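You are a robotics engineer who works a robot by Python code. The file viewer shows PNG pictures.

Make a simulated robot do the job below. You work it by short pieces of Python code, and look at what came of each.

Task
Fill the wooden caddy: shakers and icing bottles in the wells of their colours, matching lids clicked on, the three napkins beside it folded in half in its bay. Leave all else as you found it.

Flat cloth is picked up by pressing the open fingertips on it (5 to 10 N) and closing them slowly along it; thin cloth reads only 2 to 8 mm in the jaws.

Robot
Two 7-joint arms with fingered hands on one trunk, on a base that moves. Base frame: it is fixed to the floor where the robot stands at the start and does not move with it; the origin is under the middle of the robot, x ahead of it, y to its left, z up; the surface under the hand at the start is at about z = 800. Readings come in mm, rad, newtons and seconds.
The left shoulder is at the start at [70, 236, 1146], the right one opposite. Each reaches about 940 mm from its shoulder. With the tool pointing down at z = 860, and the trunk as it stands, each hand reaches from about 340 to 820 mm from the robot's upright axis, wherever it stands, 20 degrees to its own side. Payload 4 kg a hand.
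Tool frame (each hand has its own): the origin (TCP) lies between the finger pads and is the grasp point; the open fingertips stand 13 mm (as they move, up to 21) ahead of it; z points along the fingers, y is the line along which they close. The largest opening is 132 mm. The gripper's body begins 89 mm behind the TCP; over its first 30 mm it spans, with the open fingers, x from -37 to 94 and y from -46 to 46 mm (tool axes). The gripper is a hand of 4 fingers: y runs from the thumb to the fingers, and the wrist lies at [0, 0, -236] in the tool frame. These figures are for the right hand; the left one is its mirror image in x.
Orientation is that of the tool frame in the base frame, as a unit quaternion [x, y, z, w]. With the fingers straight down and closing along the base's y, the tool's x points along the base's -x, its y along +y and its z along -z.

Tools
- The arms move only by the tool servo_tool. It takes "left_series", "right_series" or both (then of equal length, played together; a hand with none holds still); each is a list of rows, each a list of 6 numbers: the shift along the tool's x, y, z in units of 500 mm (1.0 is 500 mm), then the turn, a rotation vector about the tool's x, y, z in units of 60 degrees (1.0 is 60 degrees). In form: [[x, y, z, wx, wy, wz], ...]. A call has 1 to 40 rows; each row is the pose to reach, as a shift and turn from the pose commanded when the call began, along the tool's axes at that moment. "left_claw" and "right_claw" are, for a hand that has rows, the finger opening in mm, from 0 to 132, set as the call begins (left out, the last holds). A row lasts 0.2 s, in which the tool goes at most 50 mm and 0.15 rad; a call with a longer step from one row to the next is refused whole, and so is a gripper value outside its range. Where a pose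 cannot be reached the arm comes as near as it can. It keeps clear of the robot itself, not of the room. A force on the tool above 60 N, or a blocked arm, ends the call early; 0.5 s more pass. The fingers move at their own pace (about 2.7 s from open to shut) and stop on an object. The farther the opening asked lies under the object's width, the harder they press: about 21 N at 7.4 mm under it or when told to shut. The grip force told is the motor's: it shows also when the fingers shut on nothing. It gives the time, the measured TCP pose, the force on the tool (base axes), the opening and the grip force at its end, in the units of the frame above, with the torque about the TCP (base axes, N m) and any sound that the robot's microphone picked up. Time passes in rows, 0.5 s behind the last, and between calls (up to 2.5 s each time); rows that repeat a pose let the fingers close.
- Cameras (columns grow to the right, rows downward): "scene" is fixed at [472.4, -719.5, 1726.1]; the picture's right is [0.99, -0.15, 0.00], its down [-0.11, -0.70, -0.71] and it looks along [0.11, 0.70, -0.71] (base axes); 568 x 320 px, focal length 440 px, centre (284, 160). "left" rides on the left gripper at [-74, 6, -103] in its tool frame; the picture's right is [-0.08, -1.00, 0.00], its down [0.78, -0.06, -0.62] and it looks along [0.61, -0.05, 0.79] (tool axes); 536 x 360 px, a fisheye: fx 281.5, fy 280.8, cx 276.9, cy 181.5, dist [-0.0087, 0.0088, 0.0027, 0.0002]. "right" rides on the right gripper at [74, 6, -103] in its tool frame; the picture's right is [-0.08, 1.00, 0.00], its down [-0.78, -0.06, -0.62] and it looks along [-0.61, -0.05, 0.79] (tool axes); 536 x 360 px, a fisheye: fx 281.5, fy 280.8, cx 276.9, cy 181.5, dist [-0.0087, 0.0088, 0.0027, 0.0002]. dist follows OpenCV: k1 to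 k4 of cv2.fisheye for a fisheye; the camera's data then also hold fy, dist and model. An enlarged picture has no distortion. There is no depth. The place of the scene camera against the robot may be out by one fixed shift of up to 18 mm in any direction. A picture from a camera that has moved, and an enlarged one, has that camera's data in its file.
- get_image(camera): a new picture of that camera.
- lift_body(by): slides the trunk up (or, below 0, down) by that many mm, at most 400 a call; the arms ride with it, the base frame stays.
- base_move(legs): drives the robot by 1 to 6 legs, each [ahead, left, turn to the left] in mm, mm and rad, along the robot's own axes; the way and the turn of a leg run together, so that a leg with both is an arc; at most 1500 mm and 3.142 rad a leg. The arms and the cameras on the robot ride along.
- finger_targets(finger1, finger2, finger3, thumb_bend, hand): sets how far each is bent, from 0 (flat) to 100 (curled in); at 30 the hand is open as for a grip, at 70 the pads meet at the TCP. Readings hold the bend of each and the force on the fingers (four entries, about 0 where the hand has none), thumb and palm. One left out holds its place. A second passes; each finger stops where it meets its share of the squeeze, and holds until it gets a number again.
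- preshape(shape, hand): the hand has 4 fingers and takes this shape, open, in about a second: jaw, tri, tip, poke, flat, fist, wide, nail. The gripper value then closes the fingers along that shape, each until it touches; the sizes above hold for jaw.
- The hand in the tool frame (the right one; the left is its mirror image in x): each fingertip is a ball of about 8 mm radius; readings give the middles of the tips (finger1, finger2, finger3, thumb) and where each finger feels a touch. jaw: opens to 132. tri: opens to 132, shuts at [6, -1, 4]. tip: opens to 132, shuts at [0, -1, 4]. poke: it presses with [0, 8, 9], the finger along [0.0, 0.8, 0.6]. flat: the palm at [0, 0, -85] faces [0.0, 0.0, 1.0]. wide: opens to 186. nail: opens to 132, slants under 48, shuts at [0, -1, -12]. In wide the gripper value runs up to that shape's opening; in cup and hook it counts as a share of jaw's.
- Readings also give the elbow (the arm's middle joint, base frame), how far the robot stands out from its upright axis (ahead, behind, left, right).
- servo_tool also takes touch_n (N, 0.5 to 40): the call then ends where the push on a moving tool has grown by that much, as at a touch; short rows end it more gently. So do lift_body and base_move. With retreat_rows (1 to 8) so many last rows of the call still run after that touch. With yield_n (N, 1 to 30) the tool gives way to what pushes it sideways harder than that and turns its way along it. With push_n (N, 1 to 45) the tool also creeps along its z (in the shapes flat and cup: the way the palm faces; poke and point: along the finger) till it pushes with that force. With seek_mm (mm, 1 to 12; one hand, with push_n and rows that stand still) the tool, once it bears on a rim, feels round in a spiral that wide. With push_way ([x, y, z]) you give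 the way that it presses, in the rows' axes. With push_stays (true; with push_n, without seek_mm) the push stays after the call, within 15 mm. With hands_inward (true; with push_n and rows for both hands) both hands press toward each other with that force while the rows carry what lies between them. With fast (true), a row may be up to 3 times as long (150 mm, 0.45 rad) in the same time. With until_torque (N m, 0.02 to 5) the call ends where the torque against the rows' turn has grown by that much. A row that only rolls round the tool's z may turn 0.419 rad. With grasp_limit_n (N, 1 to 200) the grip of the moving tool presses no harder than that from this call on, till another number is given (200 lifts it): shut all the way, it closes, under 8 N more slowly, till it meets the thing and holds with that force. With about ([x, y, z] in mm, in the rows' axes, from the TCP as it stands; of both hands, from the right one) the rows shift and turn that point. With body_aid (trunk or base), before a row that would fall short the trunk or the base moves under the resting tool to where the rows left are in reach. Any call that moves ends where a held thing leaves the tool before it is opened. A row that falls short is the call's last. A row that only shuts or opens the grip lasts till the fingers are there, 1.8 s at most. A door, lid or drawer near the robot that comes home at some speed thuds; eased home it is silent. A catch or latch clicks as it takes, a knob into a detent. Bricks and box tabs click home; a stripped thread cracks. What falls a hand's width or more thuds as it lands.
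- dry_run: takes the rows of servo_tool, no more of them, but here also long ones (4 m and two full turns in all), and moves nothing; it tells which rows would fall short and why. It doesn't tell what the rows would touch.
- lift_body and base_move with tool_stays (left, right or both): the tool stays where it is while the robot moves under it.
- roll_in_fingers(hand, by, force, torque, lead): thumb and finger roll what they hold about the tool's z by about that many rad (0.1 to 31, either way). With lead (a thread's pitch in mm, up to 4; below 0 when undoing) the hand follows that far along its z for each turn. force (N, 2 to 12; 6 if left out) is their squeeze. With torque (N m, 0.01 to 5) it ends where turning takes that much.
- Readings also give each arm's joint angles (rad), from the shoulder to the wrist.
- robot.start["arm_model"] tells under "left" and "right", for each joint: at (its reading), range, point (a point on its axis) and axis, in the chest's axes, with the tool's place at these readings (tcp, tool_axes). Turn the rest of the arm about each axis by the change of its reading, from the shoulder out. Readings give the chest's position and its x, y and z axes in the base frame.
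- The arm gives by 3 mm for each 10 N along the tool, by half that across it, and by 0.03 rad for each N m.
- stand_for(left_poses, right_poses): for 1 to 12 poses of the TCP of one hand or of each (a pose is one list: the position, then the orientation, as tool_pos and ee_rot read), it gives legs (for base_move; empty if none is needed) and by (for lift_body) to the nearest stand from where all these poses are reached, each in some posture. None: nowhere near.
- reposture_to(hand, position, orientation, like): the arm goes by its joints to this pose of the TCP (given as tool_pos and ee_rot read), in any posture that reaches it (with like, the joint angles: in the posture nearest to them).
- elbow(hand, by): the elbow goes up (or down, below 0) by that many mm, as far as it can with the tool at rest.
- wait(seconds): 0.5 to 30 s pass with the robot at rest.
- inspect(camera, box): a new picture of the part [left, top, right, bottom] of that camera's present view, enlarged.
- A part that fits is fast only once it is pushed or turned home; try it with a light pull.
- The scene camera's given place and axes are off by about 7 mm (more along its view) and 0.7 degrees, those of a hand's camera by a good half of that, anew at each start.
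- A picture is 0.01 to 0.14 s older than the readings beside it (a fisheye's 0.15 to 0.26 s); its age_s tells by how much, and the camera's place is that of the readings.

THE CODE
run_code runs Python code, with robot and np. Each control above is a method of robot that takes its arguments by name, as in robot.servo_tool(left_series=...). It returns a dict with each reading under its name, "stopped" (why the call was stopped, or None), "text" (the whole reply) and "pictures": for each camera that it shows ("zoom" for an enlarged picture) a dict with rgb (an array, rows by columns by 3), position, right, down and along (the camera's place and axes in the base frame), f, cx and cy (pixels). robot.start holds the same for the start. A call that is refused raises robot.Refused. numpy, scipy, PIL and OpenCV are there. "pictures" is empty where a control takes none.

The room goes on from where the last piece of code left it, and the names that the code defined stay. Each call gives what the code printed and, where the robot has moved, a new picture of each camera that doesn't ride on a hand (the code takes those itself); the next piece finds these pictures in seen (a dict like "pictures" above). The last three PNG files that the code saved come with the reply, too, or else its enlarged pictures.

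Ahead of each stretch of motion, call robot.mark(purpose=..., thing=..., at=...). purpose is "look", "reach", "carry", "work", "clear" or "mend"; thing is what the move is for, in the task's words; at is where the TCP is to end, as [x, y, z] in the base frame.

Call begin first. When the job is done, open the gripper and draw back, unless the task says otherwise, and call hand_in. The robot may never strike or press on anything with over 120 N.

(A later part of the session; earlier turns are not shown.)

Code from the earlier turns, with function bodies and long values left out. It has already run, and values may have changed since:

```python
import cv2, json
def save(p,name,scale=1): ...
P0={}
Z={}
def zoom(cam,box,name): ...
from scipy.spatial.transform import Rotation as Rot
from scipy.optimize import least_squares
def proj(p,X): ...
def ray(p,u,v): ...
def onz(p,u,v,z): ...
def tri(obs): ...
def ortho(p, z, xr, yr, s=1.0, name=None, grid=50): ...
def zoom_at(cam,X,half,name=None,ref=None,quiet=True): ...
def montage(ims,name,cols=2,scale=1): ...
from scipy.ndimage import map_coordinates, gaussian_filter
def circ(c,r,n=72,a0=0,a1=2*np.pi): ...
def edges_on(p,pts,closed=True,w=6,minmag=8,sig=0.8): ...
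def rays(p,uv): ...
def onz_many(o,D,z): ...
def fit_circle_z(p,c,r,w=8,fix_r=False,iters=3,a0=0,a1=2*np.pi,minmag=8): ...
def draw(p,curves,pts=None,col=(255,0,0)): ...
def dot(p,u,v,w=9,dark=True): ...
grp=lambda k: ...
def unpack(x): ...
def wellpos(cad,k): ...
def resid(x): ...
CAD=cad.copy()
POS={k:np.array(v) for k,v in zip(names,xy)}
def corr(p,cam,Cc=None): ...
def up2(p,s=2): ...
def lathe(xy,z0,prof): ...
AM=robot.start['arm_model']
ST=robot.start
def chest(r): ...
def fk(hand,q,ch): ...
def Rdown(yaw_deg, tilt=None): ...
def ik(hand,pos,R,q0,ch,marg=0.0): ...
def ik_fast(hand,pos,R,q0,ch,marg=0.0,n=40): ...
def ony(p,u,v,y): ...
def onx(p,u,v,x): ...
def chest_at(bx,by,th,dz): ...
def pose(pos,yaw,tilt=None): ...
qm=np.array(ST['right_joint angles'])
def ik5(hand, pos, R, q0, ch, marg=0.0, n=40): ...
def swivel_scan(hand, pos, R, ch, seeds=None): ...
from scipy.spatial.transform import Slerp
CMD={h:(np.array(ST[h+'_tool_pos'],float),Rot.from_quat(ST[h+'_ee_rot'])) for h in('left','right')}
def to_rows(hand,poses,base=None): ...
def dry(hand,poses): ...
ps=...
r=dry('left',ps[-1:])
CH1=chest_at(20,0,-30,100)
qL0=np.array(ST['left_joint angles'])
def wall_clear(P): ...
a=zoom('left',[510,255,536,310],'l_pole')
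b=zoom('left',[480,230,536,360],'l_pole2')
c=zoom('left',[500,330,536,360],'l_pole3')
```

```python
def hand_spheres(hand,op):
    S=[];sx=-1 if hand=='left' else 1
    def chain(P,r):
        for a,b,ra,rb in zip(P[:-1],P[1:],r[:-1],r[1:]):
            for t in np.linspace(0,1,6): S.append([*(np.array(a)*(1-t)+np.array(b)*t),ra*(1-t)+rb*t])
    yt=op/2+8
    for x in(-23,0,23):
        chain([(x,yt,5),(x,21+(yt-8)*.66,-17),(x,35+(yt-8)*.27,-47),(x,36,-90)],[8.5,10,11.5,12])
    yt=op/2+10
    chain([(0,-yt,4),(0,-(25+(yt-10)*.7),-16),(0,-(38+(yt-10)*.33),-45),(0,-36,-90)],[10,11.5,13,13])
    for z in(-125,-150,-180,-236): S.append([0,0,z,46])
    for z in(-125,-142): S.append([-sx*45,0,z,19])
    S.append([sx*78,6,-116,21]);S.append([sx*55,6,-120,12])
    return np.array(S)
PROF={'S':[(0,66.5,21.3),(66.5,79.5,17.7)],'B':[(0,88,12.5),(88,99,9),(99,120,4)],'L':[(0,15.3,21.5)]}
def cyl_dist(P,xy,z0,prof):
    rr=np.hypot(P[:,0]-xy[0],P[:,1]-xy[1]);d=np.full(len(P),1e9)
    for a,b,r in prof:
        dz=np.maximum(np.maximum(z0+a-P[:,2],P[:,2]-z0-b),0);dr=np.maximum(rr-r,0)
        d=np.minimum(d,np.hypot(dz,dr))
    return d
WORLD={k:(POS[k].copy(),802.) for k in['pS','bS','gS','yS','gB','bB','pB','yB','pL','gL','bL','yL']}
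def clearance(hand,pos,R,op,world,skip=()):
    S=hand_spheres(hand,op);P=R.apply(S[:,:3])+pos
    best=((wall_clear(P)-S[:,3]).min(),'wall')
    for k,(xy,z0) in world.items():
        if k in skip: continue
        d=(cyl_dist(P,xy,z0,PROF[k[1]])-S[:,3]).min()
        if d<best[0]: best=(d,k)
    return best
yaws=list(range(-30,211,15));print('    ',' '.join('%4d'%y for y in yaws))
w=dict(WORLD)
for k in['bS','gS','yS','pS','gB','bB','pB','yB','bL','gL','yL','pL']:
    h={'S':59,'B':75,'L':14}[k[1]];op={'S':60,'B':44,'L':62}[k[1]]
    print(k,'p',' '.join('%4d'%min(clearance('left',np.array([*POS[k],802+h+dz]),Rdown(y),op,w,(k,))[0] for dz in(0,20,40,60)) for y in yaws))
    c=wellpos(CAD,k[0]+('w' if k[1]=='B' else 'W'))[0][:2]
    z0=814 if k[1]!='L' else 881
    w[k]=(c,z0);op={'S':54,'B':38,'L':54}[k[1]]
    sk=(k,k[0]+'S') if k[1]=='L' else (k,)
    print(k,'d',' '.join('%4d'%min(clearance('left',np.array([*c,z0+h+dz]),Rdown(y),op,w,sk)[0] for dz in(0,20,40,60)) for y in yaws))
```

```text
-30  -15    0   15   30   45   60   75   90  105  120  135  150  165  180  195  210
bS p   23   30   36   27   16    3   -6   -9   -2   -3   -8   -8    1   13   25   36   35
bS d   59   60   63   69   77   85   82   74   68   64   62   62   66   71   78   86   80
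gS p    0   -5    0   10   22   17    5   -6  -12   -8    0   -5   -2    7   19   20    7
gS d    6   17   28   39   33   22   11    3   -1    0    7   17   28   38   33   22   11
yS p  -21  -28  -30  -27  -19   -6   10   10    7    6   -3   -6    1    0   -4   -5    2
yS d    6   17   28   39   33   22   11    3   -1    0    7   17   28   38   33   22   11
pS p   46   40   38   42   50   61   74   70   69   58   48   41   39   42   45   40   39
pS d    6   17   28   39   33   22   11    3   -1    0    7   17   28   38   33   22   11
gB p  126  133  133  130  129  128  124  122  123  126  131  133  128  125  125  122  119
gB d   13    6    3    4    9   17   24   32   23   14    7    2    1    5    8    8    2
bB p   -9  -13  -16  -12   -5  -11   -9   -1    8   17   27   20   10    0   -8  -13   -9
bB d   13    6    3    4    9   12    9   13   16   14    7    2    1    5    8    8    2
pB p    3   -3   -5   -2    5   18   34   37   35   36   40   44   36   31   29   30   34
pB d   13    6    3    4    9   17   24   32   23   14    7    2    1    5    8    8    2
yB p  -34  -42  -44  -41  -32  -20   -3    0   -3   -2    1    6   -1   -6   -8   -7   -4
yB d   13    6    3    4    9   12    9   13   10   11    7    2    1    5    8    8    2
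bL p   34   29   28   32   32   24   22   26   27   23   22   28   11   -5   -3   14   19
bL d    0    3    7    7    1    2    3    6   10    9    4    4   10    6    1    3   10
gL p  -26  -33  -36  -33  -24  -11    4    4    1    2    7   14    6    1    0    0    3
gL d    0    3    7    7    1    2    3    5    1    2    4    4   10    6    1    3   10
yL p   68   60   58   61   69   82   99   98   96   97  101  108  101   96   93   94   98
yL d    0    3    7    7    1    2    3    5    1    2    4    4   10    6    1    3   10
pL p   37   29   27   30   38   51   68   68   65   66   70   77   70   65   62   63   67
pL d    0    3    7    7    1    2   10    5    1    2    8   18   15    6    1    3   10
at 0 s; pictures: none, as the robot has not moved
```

```python
def ik_low(hand,pos,R,ch,q0=None,q5=-1.462):
    rg=np.array(AM[hand]['range']);lo=rg[:,0].copy();hi=rg[:,1].copy();lo[6]=-9;hi[6]=9
    q,e=ik5(hand,pos,R,qm if q0 is None else q0,ch)
    def f(q):
        p,Rt,pts,_=fk(hand,q,ch)
        return np.concatenate([p-pos,Rot.from_matrix(Rt@R.as_matrix().T).as_rotvec()*250,[(q[4]-q5)*3]])
    s=least_squares(f,np.clip(q,lo+1e-3,hi-1e-3),bounds=(lo,hi),max_nfev=40)
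    return s.x,np.linalg.norm(s.fun[:6])
for st in[(40,-10,-30,70),(40,-20,-28,80)]:
    ch=chest_at(*st);print(st)
    for k,z,yaw in[('pS',860,30),('pS',960,30),('bS',860,10),('yS',860,70),('yS',1000,70),('yL',813,150),('yL',960,150),('gL',813,135),('yB',880,135),('gB',880,75),('gB',1000,75)]:
        q,e=ik_low('left',np.array([*POS[k],z]),Rdown(yaw),ch);el=fk('left',q,ch)[2][3]
        print(k,z,q,round(e,1),el.round(),wall_clear(el).round())
    for k,z,yaw in[('pW',872,20),('pW',990,150),('pw',890,75),('pw',1010,75),('bW',872,20)]:
        q,e=ik_low('left',np.array([*wellpos(CAD,k)[0][:2],z]),Rdown(yaw),ch);el=fk('left',q,ch)[2][3]
        print(k,z,q,round(e,1),el.round())
p=corr(Z['s_hand'],'scene')
S=corr(P0['scene'],'scene');el=np.array(ST['right_elbow']);print('elbow radius',83/2*((el-S['position'])@S['along'])/439.6)
```

```text
(40, -10, -30, 70)
pS 860 [ 1.52  1.39 -1.67  2.31 -1.46 -0.11 -1.18] 0.0 [ 468.  402. 1208.] [102.]
pS 960 [ 2.57  1.3  -2.47  2.39 -1.46  0.21 -1.11] 0.0 [ 453.  403. 1296.] [99.]
bS 860 [ 1.54  1.05 -1.67  2.03 -1.46 -0.07 -1.46] 0.0 [ 535.  304. 1207.] [204.]
yS 860 [ 1.51  1.2  -1.62  1.42 -1.46 -0.   -1.18] 0.0 [ 510.  350. 1205.] [156.]
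yS 1000 [ 2.35  1.07 -2.42  1.49 -1.46  0.35 -1.11] 0.0 [ 495.  339. 1328.] [166.]
yL 813 [ 1.26  1.33 -1.48  1.79 -1.38 -0.12  0.44] 0.0 [ 477.  390. 1184.] [114.]
yL 960 [ 2.46  1.27 -2.47  1.91 -1.46  0.21  0.54] 0.0 [ 465.  391. 1296.] [112.]
gL 813 [ 1.47  0.31 -1.72  0.65 -1.38  0.09  0.1 ] 0.0 [ 550.   54. 1177.] [261.]
yB 880 [ 1.61  0.7  -1.73  1.13 -1.46  0.08  0.17] 0.0 [ 566.  189. 1222.] [238.]
gB 880 [ 1.65  1.02 -1.74  2.25 -1.46 -0.04 -0.09] 0.0 [ 538.  297. 1226.] [210.]
gB 1000 [ 2.18  0.99 -1.95  2.3  -1.46  0.33 -0.04] 0.0 [ 514.  304. 1329.] [202.]
pW 872 [ 1.59  0.04 -1.69  2.06 -1.46 -0.04 -0.26] 0.0 [ 513.  -31. 1218.]
pW 990 [ 1.87  0.08 -1.53  2.12 -1.46  0.29  2.06] 0.0 [ 504.  -13. 1322.]
pw 890 [ 1.64  0.16 -1.67  2.32 -1.46 -0.01  0.85] 0.0 [ 532.    5. 1236.]
pw 1010 [ 1.91  0.21 -1.44  2.36 -1.46  0.37  0.88] 0.0 [ 521.   32. 1336.]
bW 872 [ 1.58  0.38 -1.68  1.69 -1.46 -0.   -0.96] 0.0 [ 559.   79. 1217.]
(40, -20, -28, 80)
pS 860 [ 1.4   1.36 -1.58  2.27 -1.46 -0.14 -1.22] 0.0 [ 459.  400. 1208.] [103.]
pS 960 [ 2.43  1.3  -2.36  2.36 -1.46  0.18 -1.14] 0.0 [ 448.  401. 1298.] [101.]
bS 860 [ 1.49  1.02 -1.64  2.   -1.46 -0.09 -1.5 ] 0.0 [ 528.  302. 1208.] [205.]
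yS 860 [ 1.45  1.15 -1.56  1.37 -1.46 -0.03 -1.21] 0.0 [ 505.  343. 1206.] [162.]
yS 1000 [ 2.25  1.06 -2.33  1.46 -1.46  0.33 -1.13] 0.0 [ 492.  335. 1329.] [170.]
yL 813 [ 1.17  1.29 -1.39  1.75 -1.39 -0.14  0.4 ] 0.0 [ 470.  385. 1182.] [119.]
yL 960 [ 2.31  1.26 -2.33  1.88 -1.46  0.19  0.52] 0.0 [ 462.  387. 1297.] [116.]
gL 813 [ 1.46  0.25 -1.77  0.59 -1.36  0.13  0.06] 0.0 [ 541.   43. 1182.] [271.]
yB 880 [ 1.57  0.66 -1.7   1.09 -1.46  0.06  0.13] 0.0 [ 560.  183. 1223.] [244.]
gB 880 [ 1.6   1.   -1.72  2.22 -1.46 -0.07 -0.13] 0.0 [ 531.  297. 1227.] [210.]
gB 1000 [ 2.12  0.98 -1.92  2.29 -1.46  0.3  -0.07] 0.0 [ 510.  303. 1331.] [202.]
pW 872 [ 1.56  0.03 -1.7   2.05 -1.46 -0.07 -0.28] 0.0 [ 510.  -28. 1219.]
pW 990 [ 1.85  0.06 -1.54  2.13 -1.46  0.26  2.05] 0.0 [ 503.  -13. 1323.]
pw 890 [ 1.61  0.15 -1.69  2.32 -1.46 -0.05  0.82] 0.0 [ 530.    8. 1237.]
pw 1010 [ 1.89  0.2  -1.45  2.37 -1.46  0.34  0.87] 0.0 [ 520.   32. 1338.]
bW 872 [ 1.56  0.36 -1.68  1.68 -1.46 -0.03 -0.99] 0.0 [ 554.   79. 1218.]
elbow radius 52.09090343400391
at 0 s; pictures: none, as the robot has not moved
```

```python
from scipy.optimize import minimize
CHA=chest_at(0,0,0,80);CHB=chest_at(40,-10,-30,80)
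hov=np.array([*POS['bS'],975.])
qb,e=ik_low('left',hov,Rdown(10),CHB,q5=-1.40);print(qb,e)
HS=hand_spheres('left',132)[::3]
def seg_eval(qa,qb,ch,n=13):
    pa=fk('left',qa,ch)[0];pb=fk('left',qb,ch)[0];out=[];P=[]
    for t in np.linspace(0,1,n):
        q=qa*(1-t)+qb*t;p,R,pts,_=fk('left',q,ch);H=HS[:,:3]@R.T+p
        u=np.clip((p-pa)@(pb-pa)/max((pb-pa)@(pb-pa),1),0,1)
        elc=ch[1].T@(pts[3]-ch[0])
        out.append([np.linalg.norm(p-pa-u*(pb-pa)),(wall_clear(H)-HS[:,3]).min(),wall_clear(pts[3])[0]-55,(H[:,2]-HS[:,3]).min(),pts[3][2],min(pa[2],pb[2])-p[2],elc[1],q[1]]);P.append(p)
    return np.array(out),np.array(P)
rg=np.array(AM['left']['range'])
def cost(v):
    c=0
    for qa_,qb_,ch in[(qL0,v,CHA),(v,qb,CHB)]:
        o,P=seg_eval(qa_,qb_,ch,9)
        c+=np.linalg.norm(np.diff(P,axis=0),axis=1).sum()*.2+o[:,0].max()*.6
        c+=3*np.maximum(70-o[:,1],0).max()+3*np.maximum(50-o[:,2],0).max()+3*np.maximum(960-o[:,3],0).max()+3*np.maximum(930-o[:,4],0).max()+3*np.maximum(o[:,5]-30,0).max()+3*np.maximum(145-o[:,6],0).max()
    p,R,_,_=fk('left',v,CHB);H=HS[:,:3]@R.T+p
    return c
best=None
for v0 in[[.7,0.1,0,1.8,0,-1.3,-1.2],[1.0,0.,0.6,1.6,.3,-1.3,-1.2],[.5,0.3,-0.4,2.0,0,-1.6,-1.2]]:
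    s=minimize(cost,v0,method='Powell',bounds=list(zip(rg[:,0]+.05,rg[:,1]-.05)),options=dict(maxfev=1200,xtol=.02,ftol=.005))
    print(s.x,s.fun)
    if best is None or s.fun<best.fun:best=s
qv=best.x
for qa_,qb_,ch in[(qL0,qv,CHA),(qv,qb,CHB)]:
    o,P=seg_eval(qa_,qb_,ch,9);print(np.hstack([P,o]).round())
print(fk('left',qv,CHA)[1][:,2])
```

```text
[ 2.14  1.   -2.08  2.11 -1.4   0.24 -1.39] 4.1718014176375985e-13
[ 0.84 -0.26  0.67  2.45  1.41  1.95  0.6 ] 1163.1967902942606
[ 2.24 -0.31  0.93  0.84  0.31 -1.8  -1.28] 1207.5007903516102
[ 0.66 -0.22 -0.51  1.07  1.4   1.95  2.2 ] 1207.9797386753844
[[ 554.  369. 1066.    0.   56.  297. 1052. 1383.    0.  146.   -0.]
 [ 450.  437. 1036.  109.  -21.  293. 1005. 1339.   30.  151.   -0.]
 [ 345.  477. 1043.  179.  -57.  290.  989. 1293.   23.  155.   -0.]
 [ 254.  487. 1077.  208.  -72.  288. 1004. 1246.  -11.  158.   -0.]
 [ 186.  471. 1127.  201.  -72.  285. 1045. 1198.  -61.  161.   -0.]
 [ 144.  434. 1178.  168.  -41.  283. 1102. 1150. -112.  163.   -0.]
 [ 123.  382. 1219.  117.    4.  280. 1159. 1103. -153.  164.   -0.]
 [ 119.  323. 1245.   59.   22.  278. 1160. 1058. -179.  165.   -0.]
 [ 123.  263. 1253.    0.   45.  276. 1158. 1017. -187.  165.   -0.]]
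[[ 278.  156. 1253.    0.  250.  344. 1158. 1017. -278.  165.   -0.]
 [ 277.  194. 1284.   48.  219.  287. 1221. 1064. -309.  210.   -0.]
 [ 252.  200. 1365.  123.  231.  244. 1284. 1117. -390.  254.    0.]
 [ 182.  133. 1439.  210.  327.  213. 1355. 1171. -464.  298.    0.]
 [ 116.   -9. 1433.  293.  433.  195. 1347. 1222. -458.  342.    0.]
 [ 135. -161. 1329.  356.  413.  187. 1248. 1266. -354.  386.    1.]
 [ 268. -232. 1177.  362.  343.  190. 1109. 1300. -202.  431.    1.]
 [ 449. -161. 1047.  226.  243.  203. 1000. 1321.  -72.  474.    1.]
 [ 578.   28.  975.    0.  137.  147.  961. 1326.    0.  513.    1.]]
[-0.78 -0.59  0.21]
at 0 s; pictures: none, as the robot has not moved
```

```python
def resv(v):
    out=[]
    for qa_,qb_,ch in[(qL0,v,CHA),(v,qb,CHB)]:
        o,P=seg_eval(qa_,qb_,ch,9)
        out+=[np.linalg.norm(np.diff(P,axis=0),axis=1)*.4,o[:,0]*.5,np.maximum(55-o[:,1],0)*2,np.maximum(50-o[:,2],0)*2,np.maximum(960-o[:,3],0)*2,np.maximum(930-o[:,4],0)*2,np.maximum(o[:,5]-30,0)*2,np.maximum(145-o[:,6],0)]
    return np.concatenate(out)
res=[]
for v0 in[[.7,0.1,0,1.8,0,-1.3,-1.2],[.3,0.1,0,2.2,0,-1.6,-1.2],[.9,0.2,0,1.4,0,-1.8,-1.2],[.5,0.3,-.5,2.0,-.3,-1.6,-1.2]]:
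    s=least_squares(resv,v0,bounds=(rg[:,0]+.03,rg[:,1]-.03),max_nfev=40);res.append(s);print(s.x,s.cost)
qv=min(res,key=lambda s:s.cost).x
for qa_,qb_,ch in[(qL0,qv,CHA),(qv,qb,CHB)]:
    o,P=seg_eval(qa_,qb_,ch,9);print(np.hstack([P,o]).round())
print(fk('left',qv,CHA)[1][:,2])
```

```text
[ 2.06 -0.32  0.28  1.1   1.44 -1.98 -2.97] 117084.24096260588
[ 2.04 -0.35  0.31  1.16  1.44 -1.98 -2.94] 116651.6524272906
[ 2.05 -0.34  0.32  1.14  1.44 -1.98 -2.76] 117183.35268947289
[ 2.02 -0.36  0.28  1.17  1.44 -1.98 -2.97] 116482.19044353334
[[ 554.  369. 1066.    0.   56.  297. 1052. 1383.    0.  146.   -0.]
 [ 626.  405. 1140.   97.   22.  296. 1116. 1386.  -74.  147.   -0.]
 [ 682.  426. 1242.  182.    8.  296. 1198. 1389. -176.  147.   -0.]
 [ 715.  420. 1359.  240.   28.  298. 1293. 1392. -293.  145.   -0.]
 [ 723.  383. 1476.  261.   37.  300. 1393. 1395. -410.  142.   -0.]
 [ 709.  317. 1576.  242.   70.  304. 1491. 1396. -510.  139.   -0.]
 [ 676.  228. 1647.  185.   90.  308. 1574. 1397. -581.  134.   -0.]
 [ 631.  129. 1682.  101.  120.  314. 1585. 1398. -616.  129.   -0.]
 [ 579.   32. 1681.    0.  162.  319. 1582. 1397. -615.  123.   -0.]]
[[ 557. -271. 1681.    0.  186.  356. 1582. 1397. -706.  123.   -0.]
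 [ 605. -169. 1755.  135.  150.  323. 1645. 1407. -780.  171.   -0.]
 [ 568.  -97. 1849.  242.  224.  293. 1699. 1413. -874.  220.   -0.]
 [ 478. -125. 1897.  273.  290.  267. 1671. 1413. -922.  271.    0.]
 [ 428. -247. 1839.  206.  325.  245. 1604. 1407. -864.  322.    0.]
 [ 476. -364. 1658.  125.  277.  228. 1506. 1396. -683.  373.    0.]
 [ 581. -361. 1395.  195.  177.  218. 1320. 1378. -420.  424.    1.]
 [ 638. -206. 1137.  166.  130.  202. 1079. 1355. -162.  471.    1.]
 [ 578.   28.  975.    0.  137.  147.  961. 1326.    0.  513.    1.]]
[ 0.67 -0.75  0.01]
at 0 s; pictures: none, as the robot has not moved
```

```python
def short(r):
    t=r['text'].split('\n');return ' | '.join(x for x in t if 'fingertips' not in x)[:330]
for tilt in(45,60):
  for z in(900,980):
    ps=[(np.array([700,390,z]),Rdown(0,[0,-tilt,0])),(np.array([720,200,z]),Rdown(0,[0,-tilt,0])),(np.array([560,140,z]),Rdown(0))]
    print(tilt,z,short(dry('left',ps)))
```

```text
45 900 left hand would fall short: row 2, 3 (row 2: the arm would meet the robot's body; short by 102.0 mm and 0.0 rad; another posture of the arm reaches the last pose; with body_aid the robot looks for a place from which the rows are in reach)
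45 980 left hand would fall short: row 2, 3 (row 2: the arm would meet the robot's body; short by 108.0 mm and 0.0 rad; another posture of the arm reaches the last pose; with body_aid the robot looks for a place from which the rows are in reach)
60 900 left hand would fall short: row 2, 3 (row 2: the arm would meet the robot's body; short by 108.0 mm and 0.0 rad; another posture of the arm reaches the last pose; with body_aid the robot looks for a place from which the rows are in reach)
60 980 left hand would fall short: row 2, 3 (row 2: the arm would meet the robot's body; short by 118.0 mm and 0.0 rad; another posture of the arm reaches the last pose; with body_aid the robot looks for a place from which the rows are in reach)
at 0 s; pictures: scene
```

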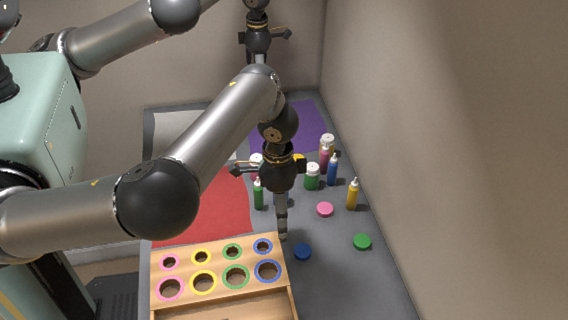

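```python
def fk_many(hand,Q,ch):
    m=AM[hand];n=len(Q);R=np.tile(np.eye(3),(n,1,1));t=np.zeros((n,3));el=None
    for i in range(7):
        p=R@np.array(m['point'][i])+t;a=R@(np.array(m['axis'][i])/np.linalg.norm(m['axis'][i]))
        if i==3: el=p
        Ri=Rot.from_rotvec(a*(Q[:,i]-m['at'][i])[:,None]).as_matrix()
        R=Ri@R;t=np.einsum('nij,nj->ni',Ri,t-p)+p
    tcp=R@np.array(m['tcp'])+t;Rt=R@np.array(m['tool_axes']).T;cp,cR=ch
    return tcp@cR.T+cp,cR@Rt,el@cR.T+cp,el,tcp
def seg2(qa,qb,ch,n=9):
    t=np.linspace(0,1,n)[:,None];Q=qa*(1-t)+qb*t
    P,R,el,elc,pc=fk_many('left',Q,ch);pa,pb=P[0],P[-1]
    u=np.clip((P-pa)@(pb-pa)/max((pb-pa)@(pb-pa),1),0,1)
    H=np.einsum('nij,kj->nki',R,HS[:,:3])+P[:,None]
    wc=(wall_clear(H.reshape(-1,3)).reshape(n,-1)-HS[:,3]).min(1)
    return np.stack([np.linalg.norm(P-pa-u[:,None]*(pb-pa),axis=1),wc,wall_clear(el)-55,(H[...,2]-HS[:,3]).min(1),el[:,2],min(pa[2],pb[2])-P[:,2],elc[:,1],pc[:,0]],1),P,R
def chain_res(x,chs,qend):
    Q=[qL0]+list(x.reshape(-1,7))+[qend];out=[]
    for a,b,ch in zip(Q[:-1],Q[1:],chs):
        o,P,R=seg2(a,b,ch)
        dR=np.linalg.norm(Rot.from_matrix(R[1:]@R[:-1].transpose(0,2,1)).as_rotvec(),axis=1)
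        out+=[np.linalg.norm(np.diff(P,axis=0),axis=1)*1.,dR*100,o[:,0]*.4,np.maximum(50-o[:,1],0)*4,np.maximum(50-o[:,2],0)*4,np.maximum(960-o[:,3],0)*4,np.maximum(930-o[:,4],0)*4,np.maximum(o[:,5]-25,0)*4,np.maximum(150-o[:,6],0)*3,np.maximum(350-o[:,7],0)*3]
    return np.concatenate(out)
def solve_chain(seed,chs,qend):
    n=len(seed)
    s=least_squares(chain_res,np.array(seed,float).ravel(),args=(chs,qend),bounds=(np.tile(rg[:,0]+.03,n),np.tile(rg[:,1]-.03,n)),max_nfev=60)
    return s
sols={}
for nm,seed,chs in[('2A',[[.9,-.25,.9,1.9,1.1,-.8,-.7],[.5,.8,-.7,2.2,-1.0,-.9,-1.8]],[CHA,CHB,CHB]),
                   ('2B',[[.9,-.25,.9,1.9,1.1,-.8,-.7],[.5,.6,-.7,2.2,-1.0,-.9,-1.8]],[CHA,CHA,CHB]),
                   ('3',[[1.1,-.3,1.1,1.7,1.2,-.5,-.7],[.3,.2,0,2.1,0,-1.3,-1.2],[.8,.9,-1.,2.2,-1.2,-.6,-1.8]],[CHA,CHA,CHB,CHB])]:
    s=solve_chain(seed,chs,qb);sols[nm]=(s,chs);print(nm,round(s.cost));print(s.x.reshape(-1,7))
    Q=[qL0]+list(s.x.reshape(-1,7))+[qb]
    for a,b,ch in zip(Q[:-1],Q[1:],chs):
        o,P,R=seg2(a,b,ch,5);print(np.hstack([P,o,R[:,:,2]*100]).round().astype(int))
```

```text
2A 150672
[[ 0.89 -0.37  0.67  1.55  1.44 -1.98  0.09]
 [ 1.03 -0.13 -0.89  1.2  -1.43 -1.97  1.61]]
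[[ 554  369 1066    0   56  297 1052 1383  -40  146  549    0    0 -100]
 [ 636  414 1030   98   13  299 1002 1297   -4  145  631   37    5  -93]
 [ 707  415 1032  148   18  303  984 1206   -6  142  702   68    3  -73]
 [ 745  330 1039  121   30  308  971 1117  -13  136  740   83  -23  -51]
 [ 712  182 1026    0   50  314  944 1036    0  128  707   68  -66  -31]]
[[ 748 -209 1026    0   10  362  944 1036  -17  128  707   26  -91  -31]
 [ 717 -278 1069   51   28  347 1015 1049  -60  138  715    4  -73  -68]
 [ 684 -324 1072   59   65  334 1043 1059  -63  146  710   23  -30  -93]
 [ 662 -351 1050   40  101  324  993 1066  -41  156  704   63    1  -77]
 [ 652 -360 1009    0  148  314  960 1068    0  167  700   91   -2  -41]]
[[ 652 -360 1009    0  148  314  960 1068  -34  167  700   91   -2  -41]
 [ 696 -355 1051   61   91  234 1004 1148  -76  260  735   87  -26  -42]
 [ 717 -272 1039   88   47  192  967 1233  -64  354  712   74  -29  -61]
 [ 692 -120 1002   85   72  191  951 1300  -27  441  615   48  -13  -87]
 [ 578   28  975    0  137  147  961 1326    0  513  442    0    0 -100]]
2B 66510
[[ 0.98 -0.37  1.12  1.68  1.44 -1.98 -1.65]
 [ 0.77  0.04 -0.52  1.71 -1.43 -1.97 -1.55]]
[[ 554  369 1066    0   56  297 1052 1383  -60  146  549    0    0 -100]
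 [ 628  385 1002   60   44  300  978 1301    4  145  623   35   -5  -93]
 [ 683  394  979   90   38  302  956 1215   27  143  679   66   -8  -74]
 [ 707  369  985   71   36  305  955 1130   21  140  703   86  -21  -46]
 [ 686  304 1006    0   47  306  964 1051    0  136  681   88  -45  -14]]
[[ 686  304 1006    0   47  306  964 1051    0  136  681   88  -45  -14]
 [ 703  283 1072   65   36  279  995 1041  -66  163  697   68  -56  -48]
 [ 708  236 1101   88   63  255 1064 1029  -95  187  703   55  -24  -80]
 [ 704  171 1091   69   50  231 1030 1014  -85  210  698   61   22  -76]
 [ 680   98 1036    0   73  207  959  996  -30  234  675   82   33  -47]]
[[ 678 -265 1036    0  115  312  959  996  -61  234  675   88  -12  -47]
 [ 649 -332 1084   88  147  228 1009 1093 -109  308  683   78  -47  -41]
 [ 644 -281 1042   38  137  187  983 1198  -67  382  654   63  -47  -62]
 [ 647 -130  993   21  130  189  956 1283  -18  452  581   42  -20  -88]
 [ 578   28  975    0  137  147  961 1326    0  513  442    0    0 -100]]
3 47218
[[ 1.3  -0.37  1.29  1.63  1.43 -1.46 -0.51]
 [ 0.6  -0.26  0.25  1.96  1.38 -1.91 -2.27]
 [ 1.04  0.44 -0.85  1.83 -1.42 -1.85 -0.44]]
[[ 554  369 1066    0   56  297 1052 1383  -31  146  549    0    0 -100]
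 [ 620  379 1023   35   49  299  995 1326   12  145  614   30   -4  -95]
 [ 675  389 1007   49   43  302  962 1265   28  143  670   57   -7  -82]
 [ 714  382 1014   37   49  304  954 1204   21  141  709   79  -13  -60]
 [ 728  352 1035    0   41  307  962 1144    0  138  723   90  -26  -34]]
[[ 728  352 1035    0   41  307  962 1144    0  138  723   90  -26  -34]
 [ 712  370 1048   28   37  299 1013 1095  -13  144  706   91  -22  -36]
 [ 699  349 1059   34   47  293 1006 1047  -24  149  694   90  -24  -37]
 [ 684  291 1057   24   60  288  979 1003  -22  152  679   86  -33  -40]
 [ 654  206 1036    0  106  284  960  964   -2  154  649   76  -46  -46]]
[[ 710 -158 1036    0   85  395  960  964    0  154  649   43  -78  -46]
 [ 722 -188 1109   17   58  339 1061  984  -73  205  675   46  -59  -66]
 [ 723 -213 1150   39   48  290 1111 1011 -113  257  688   69  -29  -67]
 [ 728 -220 1153   42   54  249 1079 1044 -116  309  695   90   -9  -42]
 [ 748 -193 1128    0   50  219 1042 1080  -91  361  699   99   -9  -13]]
[[ 748 -193 1128    0   50  219 1042 1080 -153  361  699   99   -9  -13]
 [ 727 -231 1101   52   69  189 1018 1161 -126  401  700   88  -34  -32]
 [ 705 -185 1042   67   90  183  972 1235  -67  440  658   71  -33  -63]
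 [ 663  -79  992   51  114  196  950 1292  -17  478  570   43  -15  -89]
 [ 578   28  975    0  137  147  961 1326    0  513  442    0    0 -100]]
at 0 s; pictures: none, as the robot has not moved
```

```python
LAST=dict(ST)
def sync(r,hands=('left','right')):
    global LAST
    LAST=r
    for h in hands: CMD[h]=(np.array(r[h+'_tool_pos'],float),Rot.from_quat(r[h+'_ee_rot']))
def brief(r,hands=('left',)):
    s='t=%.1f stop=%s'%(r['clock'],r['stopped'])
    for h in hands:
        R=Rot.from_quat(r[h+'_ee_rot']);ya=R.apply([0,1,0]);za=R.apply([0,0,1])
        s+='\n %s pos=%s yaw=%.1f zax=%s F=%s M=%s op=%.1f grip=%.1f q=%s'%(h,np.array(r[h+'_tool_pos']),np.degrees(np.arctan2(-ya[0],ya[1])),np.round(za,3).tolist(),np.array(r[h+'_ft_force']),np.array(r[h+'_moment']),r[h+'_opening'],r[h+'_grip_force'],np.array(r[h+'_joint angles']))
    extra=[k for k in r if k not in ST and k!='arm_model']
    for k in extra: s+='\n  %s: %s'%(k,r[k])
    print(s)
def ease(n):
    t=np.arange(1,n+1)/n
    return .5*(t+ (1-np.cos(np.pi*t))/2) if n>2 else t
def line(a,b,n):
    sl=Slerp([0,1],Rot.concatenate([a[1],b[1]]))
    return [(a[0]*(1-t)+b[0]*t,sl(min(t,1))) for t in ease(n)]
# check first (emulating the lifted trunk: same chest-relative poses)
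pl=line(CMD['left'],(np.array([450,345,975.]),Rdown(0)),7)
pr_=line(CMD['right'],(np.array([450,-330,974.]),Rdown(0)),7)
print(short(robot.dry_run(left_series=to_rows('left',pl),right_series=to_rows('right',pr_))))
```

```text
every row is in reach
at 0 s; pictures: scene
```

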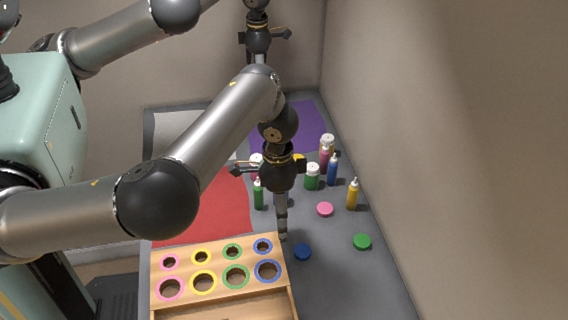

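```python
SHOTS=[]
def shot(cam,tag=''):
    r=robot.get_image(camera=cam);p=r['pictures'][cam];p['tag']=tag;p['cam']=cam
    if cam!='scene': p['tool']=(np.array(LAST[cam+'_tool_pos'],float),Rot.from_quat(LAST[cam+'_ee_rot']))
    SHOTS.append(p);return p
robot.mark(purpose='reach',thing='blue shaker',at=[578,28,975])
r=robot.servo_tool(left_series=to_rows('left',pl),right_series=to_rows('right',pr_));sync(r);brief(r,('left','right'))
pa=shot('right','bay');pb=shot('left','in')
zb=zoom('right',[100,0,460,200],'r_bay1')
r=robot.lift_body(by=80);sync(r);brief(r,('left','right'));print(r['chest position'],r['stands out'])
pc=shot('right','bay up');pd=shot('left','in up')
montage([pa,pb,pc,pd],'m1.png',scale=1.3)
```

```text
t=3.5 stop=None
 left pos=[449.1 344.5 975.8] yaw=-0.2 zax=[-0.002, 0.004, -1.0] F=[ 0.4  0.3 -0.1] M=[-0.05  0.06  0.  ] op=131.7 grip=0.2 q=[ 2.63 -0.3   2.45  2.11  0.69  0.65 -1.64]
 right pos=[ 448.9 -331.   974.3] yaw=-0.1 zax=[0.004, 0.004, -1.0] F=[0.  0.  0.1] M=[0.01 0.01 0.  ] op=132.0 grip=0.1 q=[ 2.5   0.97 -2.29  2.07 -1.42  0.46  0.95]
  left joints allow a turn about the tool's z of: [0.0, -4.538]
  right joints allow a turn about the tool's z of: [1.92, -3.84]
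r_bay1 (536, 536, 3) {'position': array([ 374.3, -326.1, 1076.6]), 'right': array([0.08, 1.  , 0.01]), 'down': array([ 0.78, -0.07,  0.62]), 'along': array([ 0.62, -0.04, -0.79]), 'f': 296.8, 'cx': 261.3, 'cy': 392.6, 'age_s': 0.203}
t=5.0 stop=None
 left pos=[ 449.2  344.2 1055.1] yaw=-0.2 zax=[-0.004, 0.004, -1.0] F=[ 0.1  0.1 -0.2] M=[-0.03 -0.01  0.  ] op=131.7 grip=0.1 q=[ 2.63 -0.3   2.46  2.11  0.69  0.64 -1.65]
 right pos=[ 449.7 -331.  1053.7] yaw=-0.1 zax=[0.002, 0.004, -1.0] F=[0.  0.1 0.4] M=[-0.03  0.01  0.  ] op=132.0 grip=0.0 q=[ 2.5   0.97 -2.3   2.06 -1.41  0.46  0.95]
[4.0, -1.1, 1226.2] [550.0, 290.0, 430.0, 590.0]
at 5 s; pictures: scene, r_bay1.png, m1.png
```

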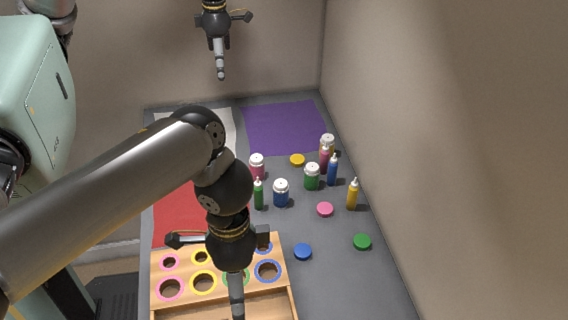

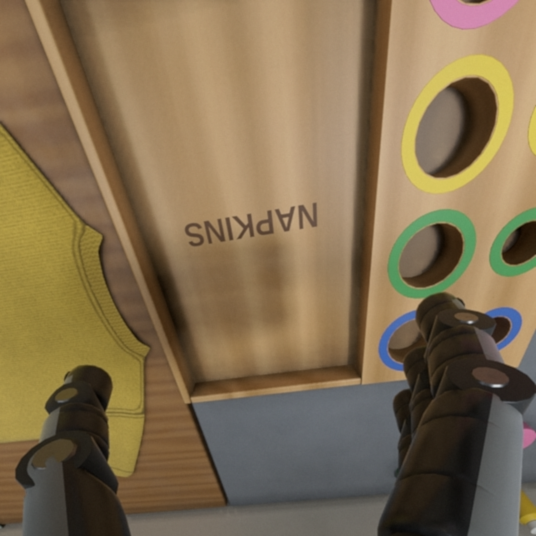

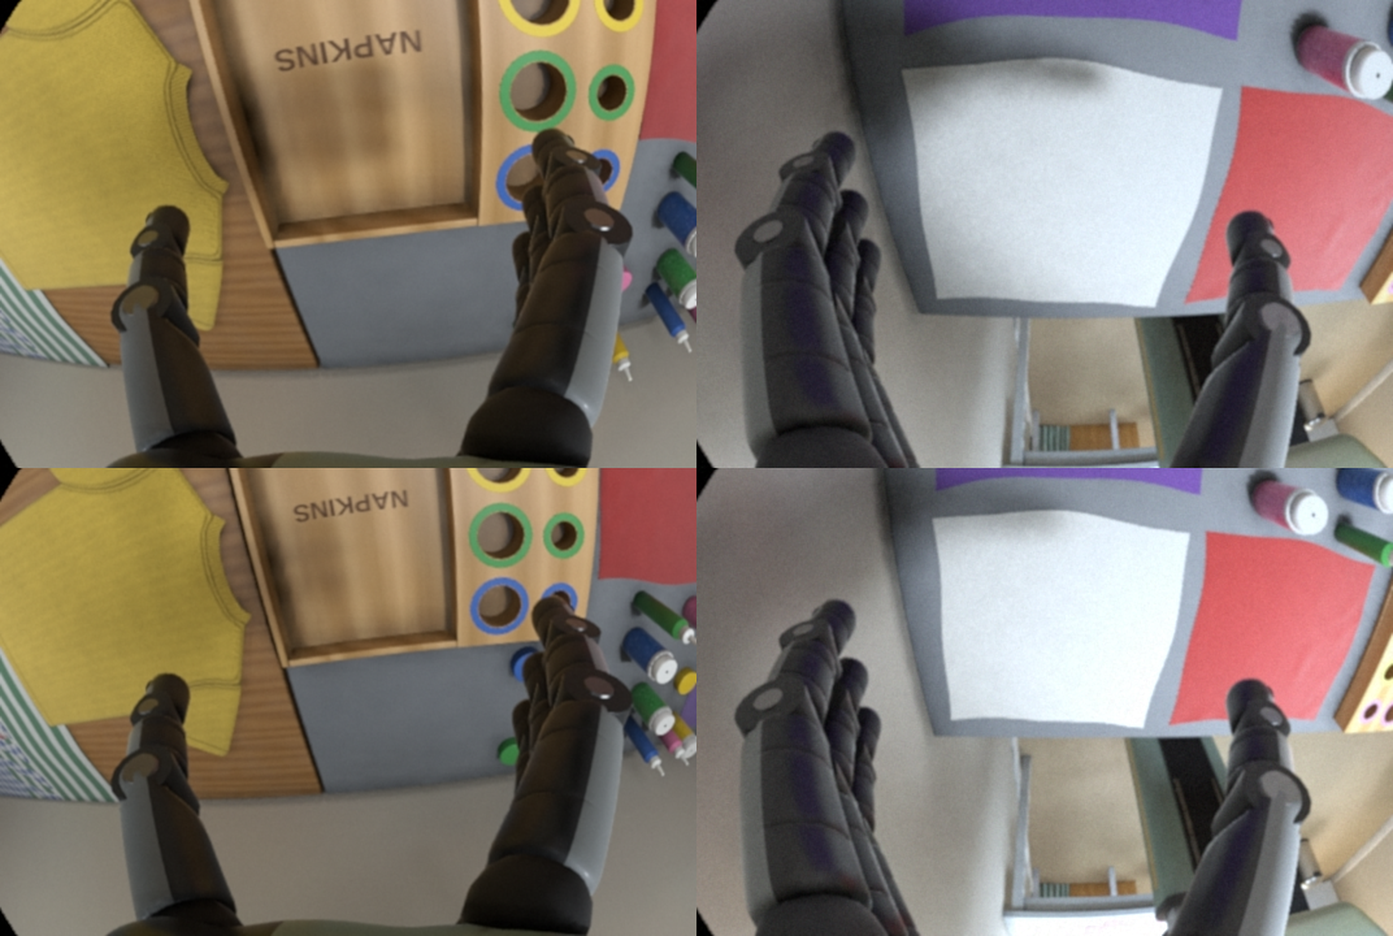

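```python
S1=shot('scene','s1')
a=zoom_at('scene',[545,50,850],32,'s1_a',S1);b=zoom_at('scene',[690,130,850],32,'s1_b',S1);c=zoom_at('scene',[640,340,800],40,'s1_c',S1);d=zoom_at('scene',[680,-130,810],32,'s1_d',S1)
montage([a,b,c,d],'m1.png')
zoom('right',[180,0,470,170],'r_bay2');zoom('left',[330,0,536,120],'l_up1')
robot.mark(purpose='reach',thing='blue shaker',at=[602,64,1055])
r=robot.base_move(legs=[[41,0,-0.524]]);sync(r);brief(r,('left','right'));print(r['robot x, y, heading'],r['chest position'],r['stands out'])
pa=shot('left','turned');pb=shot('right','turned')
montage([pa,pb],'m2.png',scale=1.3)
```

```text
r_bay2 (536, 536, 3) {'position': array([ 375.4, -326.1, 1156. ]), 'right': array([0.08, 1.  , 0.01]), 'down': array([ 0.78, -0.07,  0.62]), 'along': array([ 0.62, -0.04, -0.79]), 'f': 376.5, 'cx': 159.4, 'cy': 453.0, 'age_s': 0.213}
l_up1 (536, 536, 3) {'position': array([ 523.8,  348.9, 1157.7]), 'right': array([ 0.07, -1.  , -0.01]), 'down': array([-0.78, -0.06,  0.62]), 'along': array([-0.62, -0.04, -0.78]), 'f': 363.0, 'cx': -70.7, 'cy': 521.7, 'age_s': 0.192}
t=8.2 stop=None
 left pos=[ 600.4   58.  1055.9] yaw=-30.7 zax=[-0.001, 0.004, -1.0] F=[0.4 0.  0. ] M=[-0.01  0.06  0.  ] op=131.7 grip=0.1 q=[ 2.68 -0.25  2.53  2.12  0.58  0.67 -1.68]
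 right pos=[ 258.2 -523.7 1054.7] yaw=-30.6 zax=[0.005, 0.003, -1.0] F=[-0.3  0.1  0.4] M=[-0.02 -0.05  0.  ] op=132.0 grip=0.1 q=[ 2.5   0.97 -2.3   2.06 -1.41  0.46  0.95]
[40.1, -8.4, -0.538] [41.7, -13.5, 1225.2] [550.0, 290.0, 430.0, 590.0]
at 8 s; pictures: scene, r_bay2.png, l_up1.png, m2.png
```

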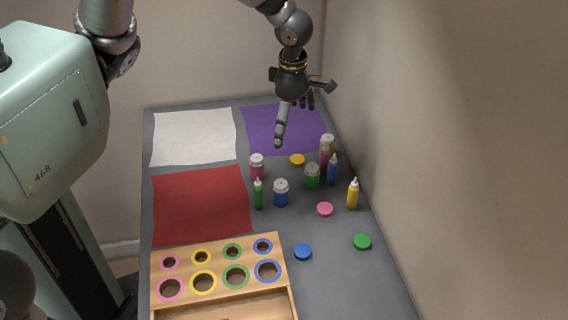

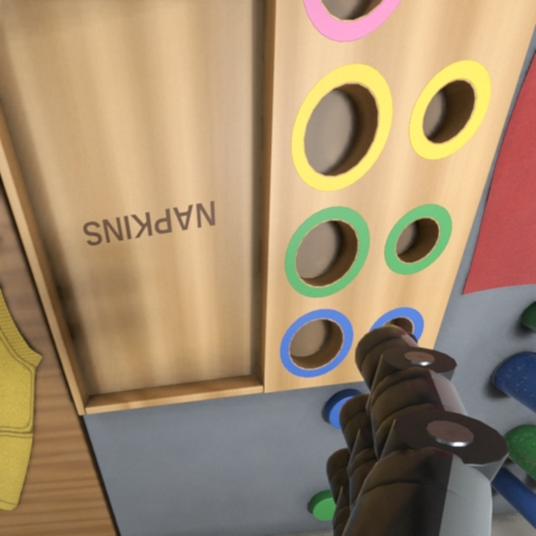

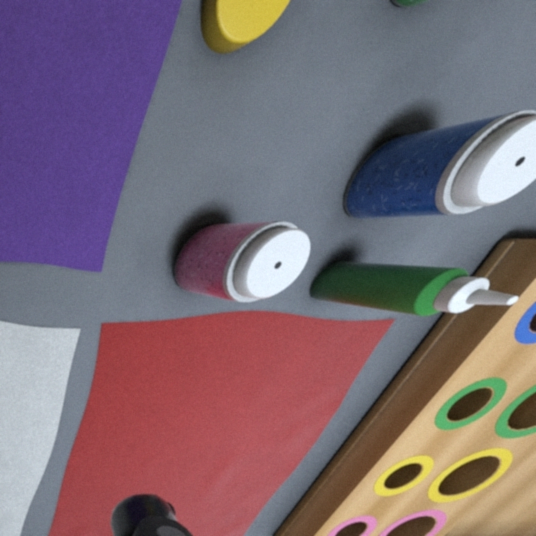

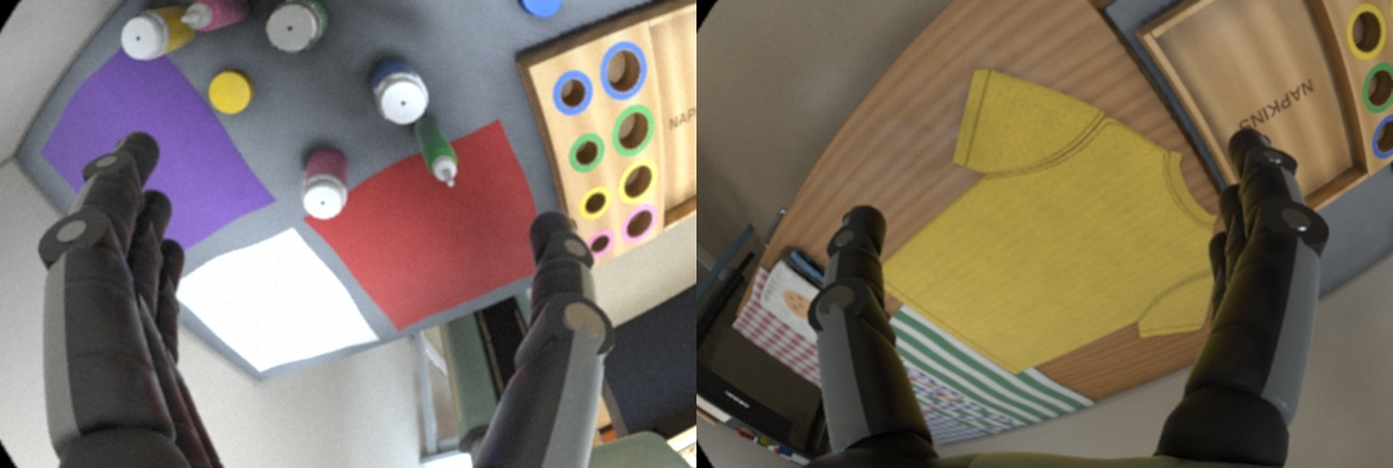

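```python
FEAT=[] # dict(shot, cam, tool, kind, name, o, D)
def add_feat(ref,kind,name,p,uv):
    FEAT.append(dict(shot=ref['tag'],cam=ref['cam'],tool=ref.get('tool'),kind=kind,name=name,o=p['position'].copy(),D=rays(p,np.atleast_2d(uv))))
def find_dot(p,X,rad=25):
    u,v=proj(p,X)[0];im=gaussian_filter(np.asarray(p['rgb']).astype(float).mean(2),1.2)
    bg=gaussian_filter(im,7);sc=(bg-im)*(bg>120)
    H,W=im.shape;yy,xx=np.mgrid[:H,:W];sc[np.hypot(xx-u,yy-v)>rad]=0
    j,i=np.unravel_index(np.argmax(sc),sc.shape)
    return dot(p,i,j,w=12),sc[j,i]
def ring_edges(p,c,r,w=14):
    # outer edge of a coloured ring, found by colour
    best=None
    c=np.array(c,float);rr=r
    for it,ww in enumerate((w,5,3)):
        e=edges_on(p,circ(c,rr,120),w=ww,minmag=7)
        if len(e)<20: return None
        Q=onz_many(p['position'],rays(p,e),c[2])[:,:2]
        f=lambda x: np.linalg.norm(Q-x[:2],axis=1)-x[2]
        s=least_squares(f,[c[0],c[1],rr],loss='cauchy',f_scale=.3);c[:2]=s.x[:2];rr=s.x[2]
    ok=np.abs(f(s.x))<.5
    return c,rr,e[ok],ok.sum()/120
LT=SHOTS[-2];print(LT['tag'])
ims=[]
for k in['pS','bS','gS','yS']:
    X=np.array([*POS[k],881.5]);q=zoom_at('left',X,32,None,LT);uv,sc=find_dot(q,X,60);print(k,uv,round(sc),onz(q,*uv,881.5),POS[k])
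    add_feat(LT,'pt',k,q,uv);ims.append(draw(q,[],[uv]))
for k in['bW','bw','gW','gw','yW','yw']:
    c,r=wellpos(CAD,k);q=zoom_at('left',c,36,None,LT);o=ring_edges(q,c,r,w=22)
    print(k,o[0],round(o[1],2),o[3],c)
    add_feat(LT,'ring',k,q,o[2][::3]);ims.append(draw(q,[circ(o[0],o[1])],o[2]))
montage(ims,'m1.png',cols=5,scale=.55)
```

```text
turned
pS (np.float64(245.2461510212153), np.float64(304.4487878995775)) 70 [520.77 135.95 881.5 ] [524.46 128.27]
bS (np.float64(223.98147838525702), np.float64(309.2395548867711)) 62 [576.15  32.49 881.5 ] [577.64  27.57]
numpy/_core/fromnumeric.py:3860: RuntimeWarning: Mean of empty slice.
  return _methods._mean(a, axis=axis, dtype=dtype,
numpy/_core/_methods.py:144: RuntimeWarning: invalid value encountered in scalar divide
  ret = ret.dtype.type(ret / rcount)
Traceback (most recent call last):
  File "code31", line 26, in <module>
    X=np.array([*POS[k],881.5]);q=zoom_at('left',X,32,None,LT);uv,sc=find_dot(q,X,60);print(k,uv,round(sc),onz(q,*uv,881.5),POS[k])
                                                                     ~~~~~~~~^^^^^^^^
  File "code31", line 10, in find_dot
    return dot(p,i,j,w=12),sc[j,i]
           ~~~^^^^^^^^^^^^
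  File "code9", line 6, in dot
    bg=np.median(sub);m=np.maximum((bg-sub)-0.25*(bg-sub.min()),0)
                                                     ~~~~~~~^^
ValueError: zero-size array to reduction operation minimum which has no identity
at 8 s; pictures: 087_zoom.png, 088_zoom.png, 089_zoom.png
```

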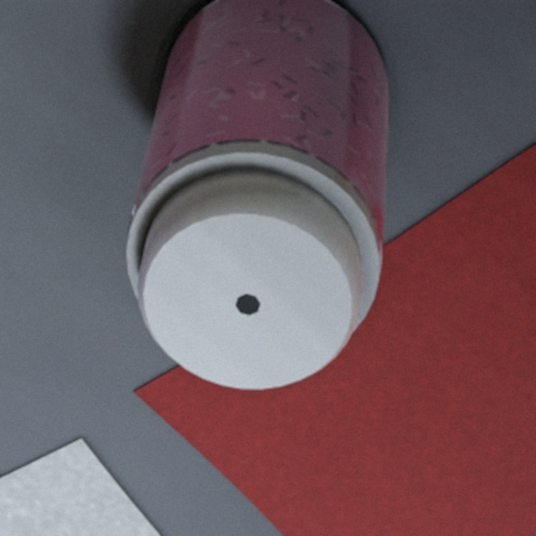

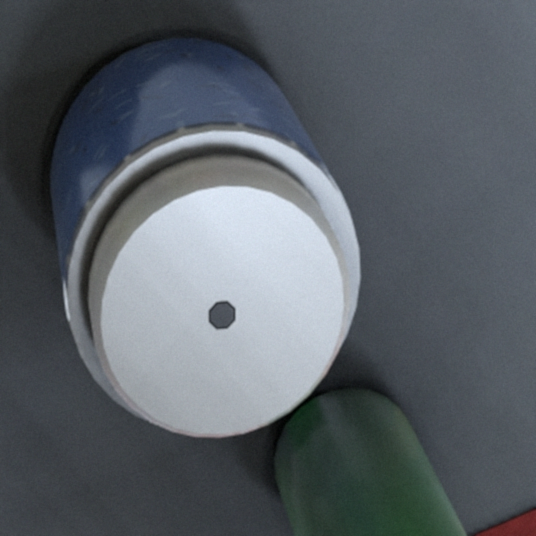

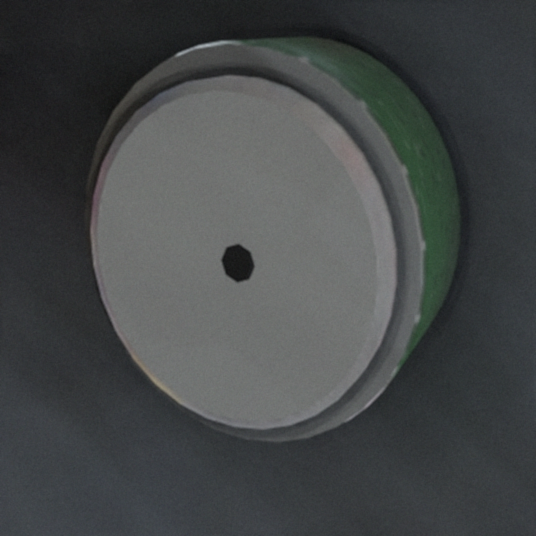

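```python
from scipy import ndimage as ndi
def find_dot(p,X,rad_mm=12):
    X=np.asarray(X,float);u,v=proj(p,X)[0]
    sc=np.linalg.norm(proj(p,X+p['right'])[0]-[u,v])  # px per mm
    g=np.asarray(p['rgb']).astype(np.uint8).mean(2).astype(np.uint8)
    k=min(int(sc*10)//2*2+1,151);bg=cv2.medianBlur(g,k).astype(float);im=gaussian_filter(g.astype(float),.8)
    m=im<0.68*bg;lab,n=ndi.label(m);best=None
    for i,sl in enumerate(ndi.find_objects(lab),1):
        a=(lab[sl]==i);A=a.sum()/sc**2
        if not 4<A<26 or a.mean()<.5: continue
        cy,cx=ndi.center_of_mass(ndi.binary_fill_holes(a));cx+=sl[1].start+.5;cy+=sl[0].start+.5
        d=np.hypot(cx-u,cy-v)/sc
        if d<rad_mm and(best is None or d<best[1]): best=((cx,cy),d,A)
    return best
FEAT.clear();ims=[]
for k in['pS','bS','gS','yS']:
    X=np.array([*POS[k],881.5]);q=zoom_at('left',X,32,None,LT);b=find_dot(q,X,14);uv=b[0];print(k,b[1:],onz(q,*uv,881.5),POS[k])
    add_feat(LT,'pt',k,q,uv);ims.append(draw(q,[],[uv]))
for k in['bW','bw','gW','gw','yW','yw']:
    c,r=wellpos(CAD,k);q=zoom_at('left',c,36,None,LT);o=ring_edges(q,c+[-2,3,0],r,w=16)
    print(k,o[0],round(o[1],2),o[3],c)
    add_feat(LT,'ring',k,q,o[2][::3]);ims.append(draw(q,[circ(o[0],o[1])],o[2]))
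montage(ims,'m1.png',cols=5,scale=.55)
```

```text
pS (np.float64(7.1495137018600365), np.float64(10.059689579479429)) [520.56 135.56 881.5 ] [524.46 128.27]
bS (np.float64(6.178282387313361), np.float64(11.719588952379851)) [575.52  33.05 881.5 ] [577.64  27.57]
gS (np.float64(7.447968369220003), np.float64(13.750618803787829)) [667.84  82.61 881.5 ] [669.14  75.35]
yS (np.float64(8.413433880594738), np.float64(14.29679514612202)) [734.29 193.41 881.5 ] [735.3  183.85]
bW [ 516.82 -192.87  843.19] 31.38 1.0 [ 516.92 -198.72  843.19]
bw [ 511.81 -126.91  843.19] 23.47 1.0 [ 512.78 -132.38  843.19]
gW [ 444.37 -197.89  843.19] 31.45 1.0 [ 444.54 -203.24  843.19]
gw [ 439.1  -131.98  843.19] 23.54 1.0 [ 440.39 -136.9   843.19]
yW [ 371.5  -203.17  843.19] 31.26 1.0 [ 372.16 -207.77  843.19]
yw [ 366.26 -137.09  843.19] 23.33 0.9833333333333333 [ 368.01 -141.43  843.19]
at 8 s; pictures: m1.png
```

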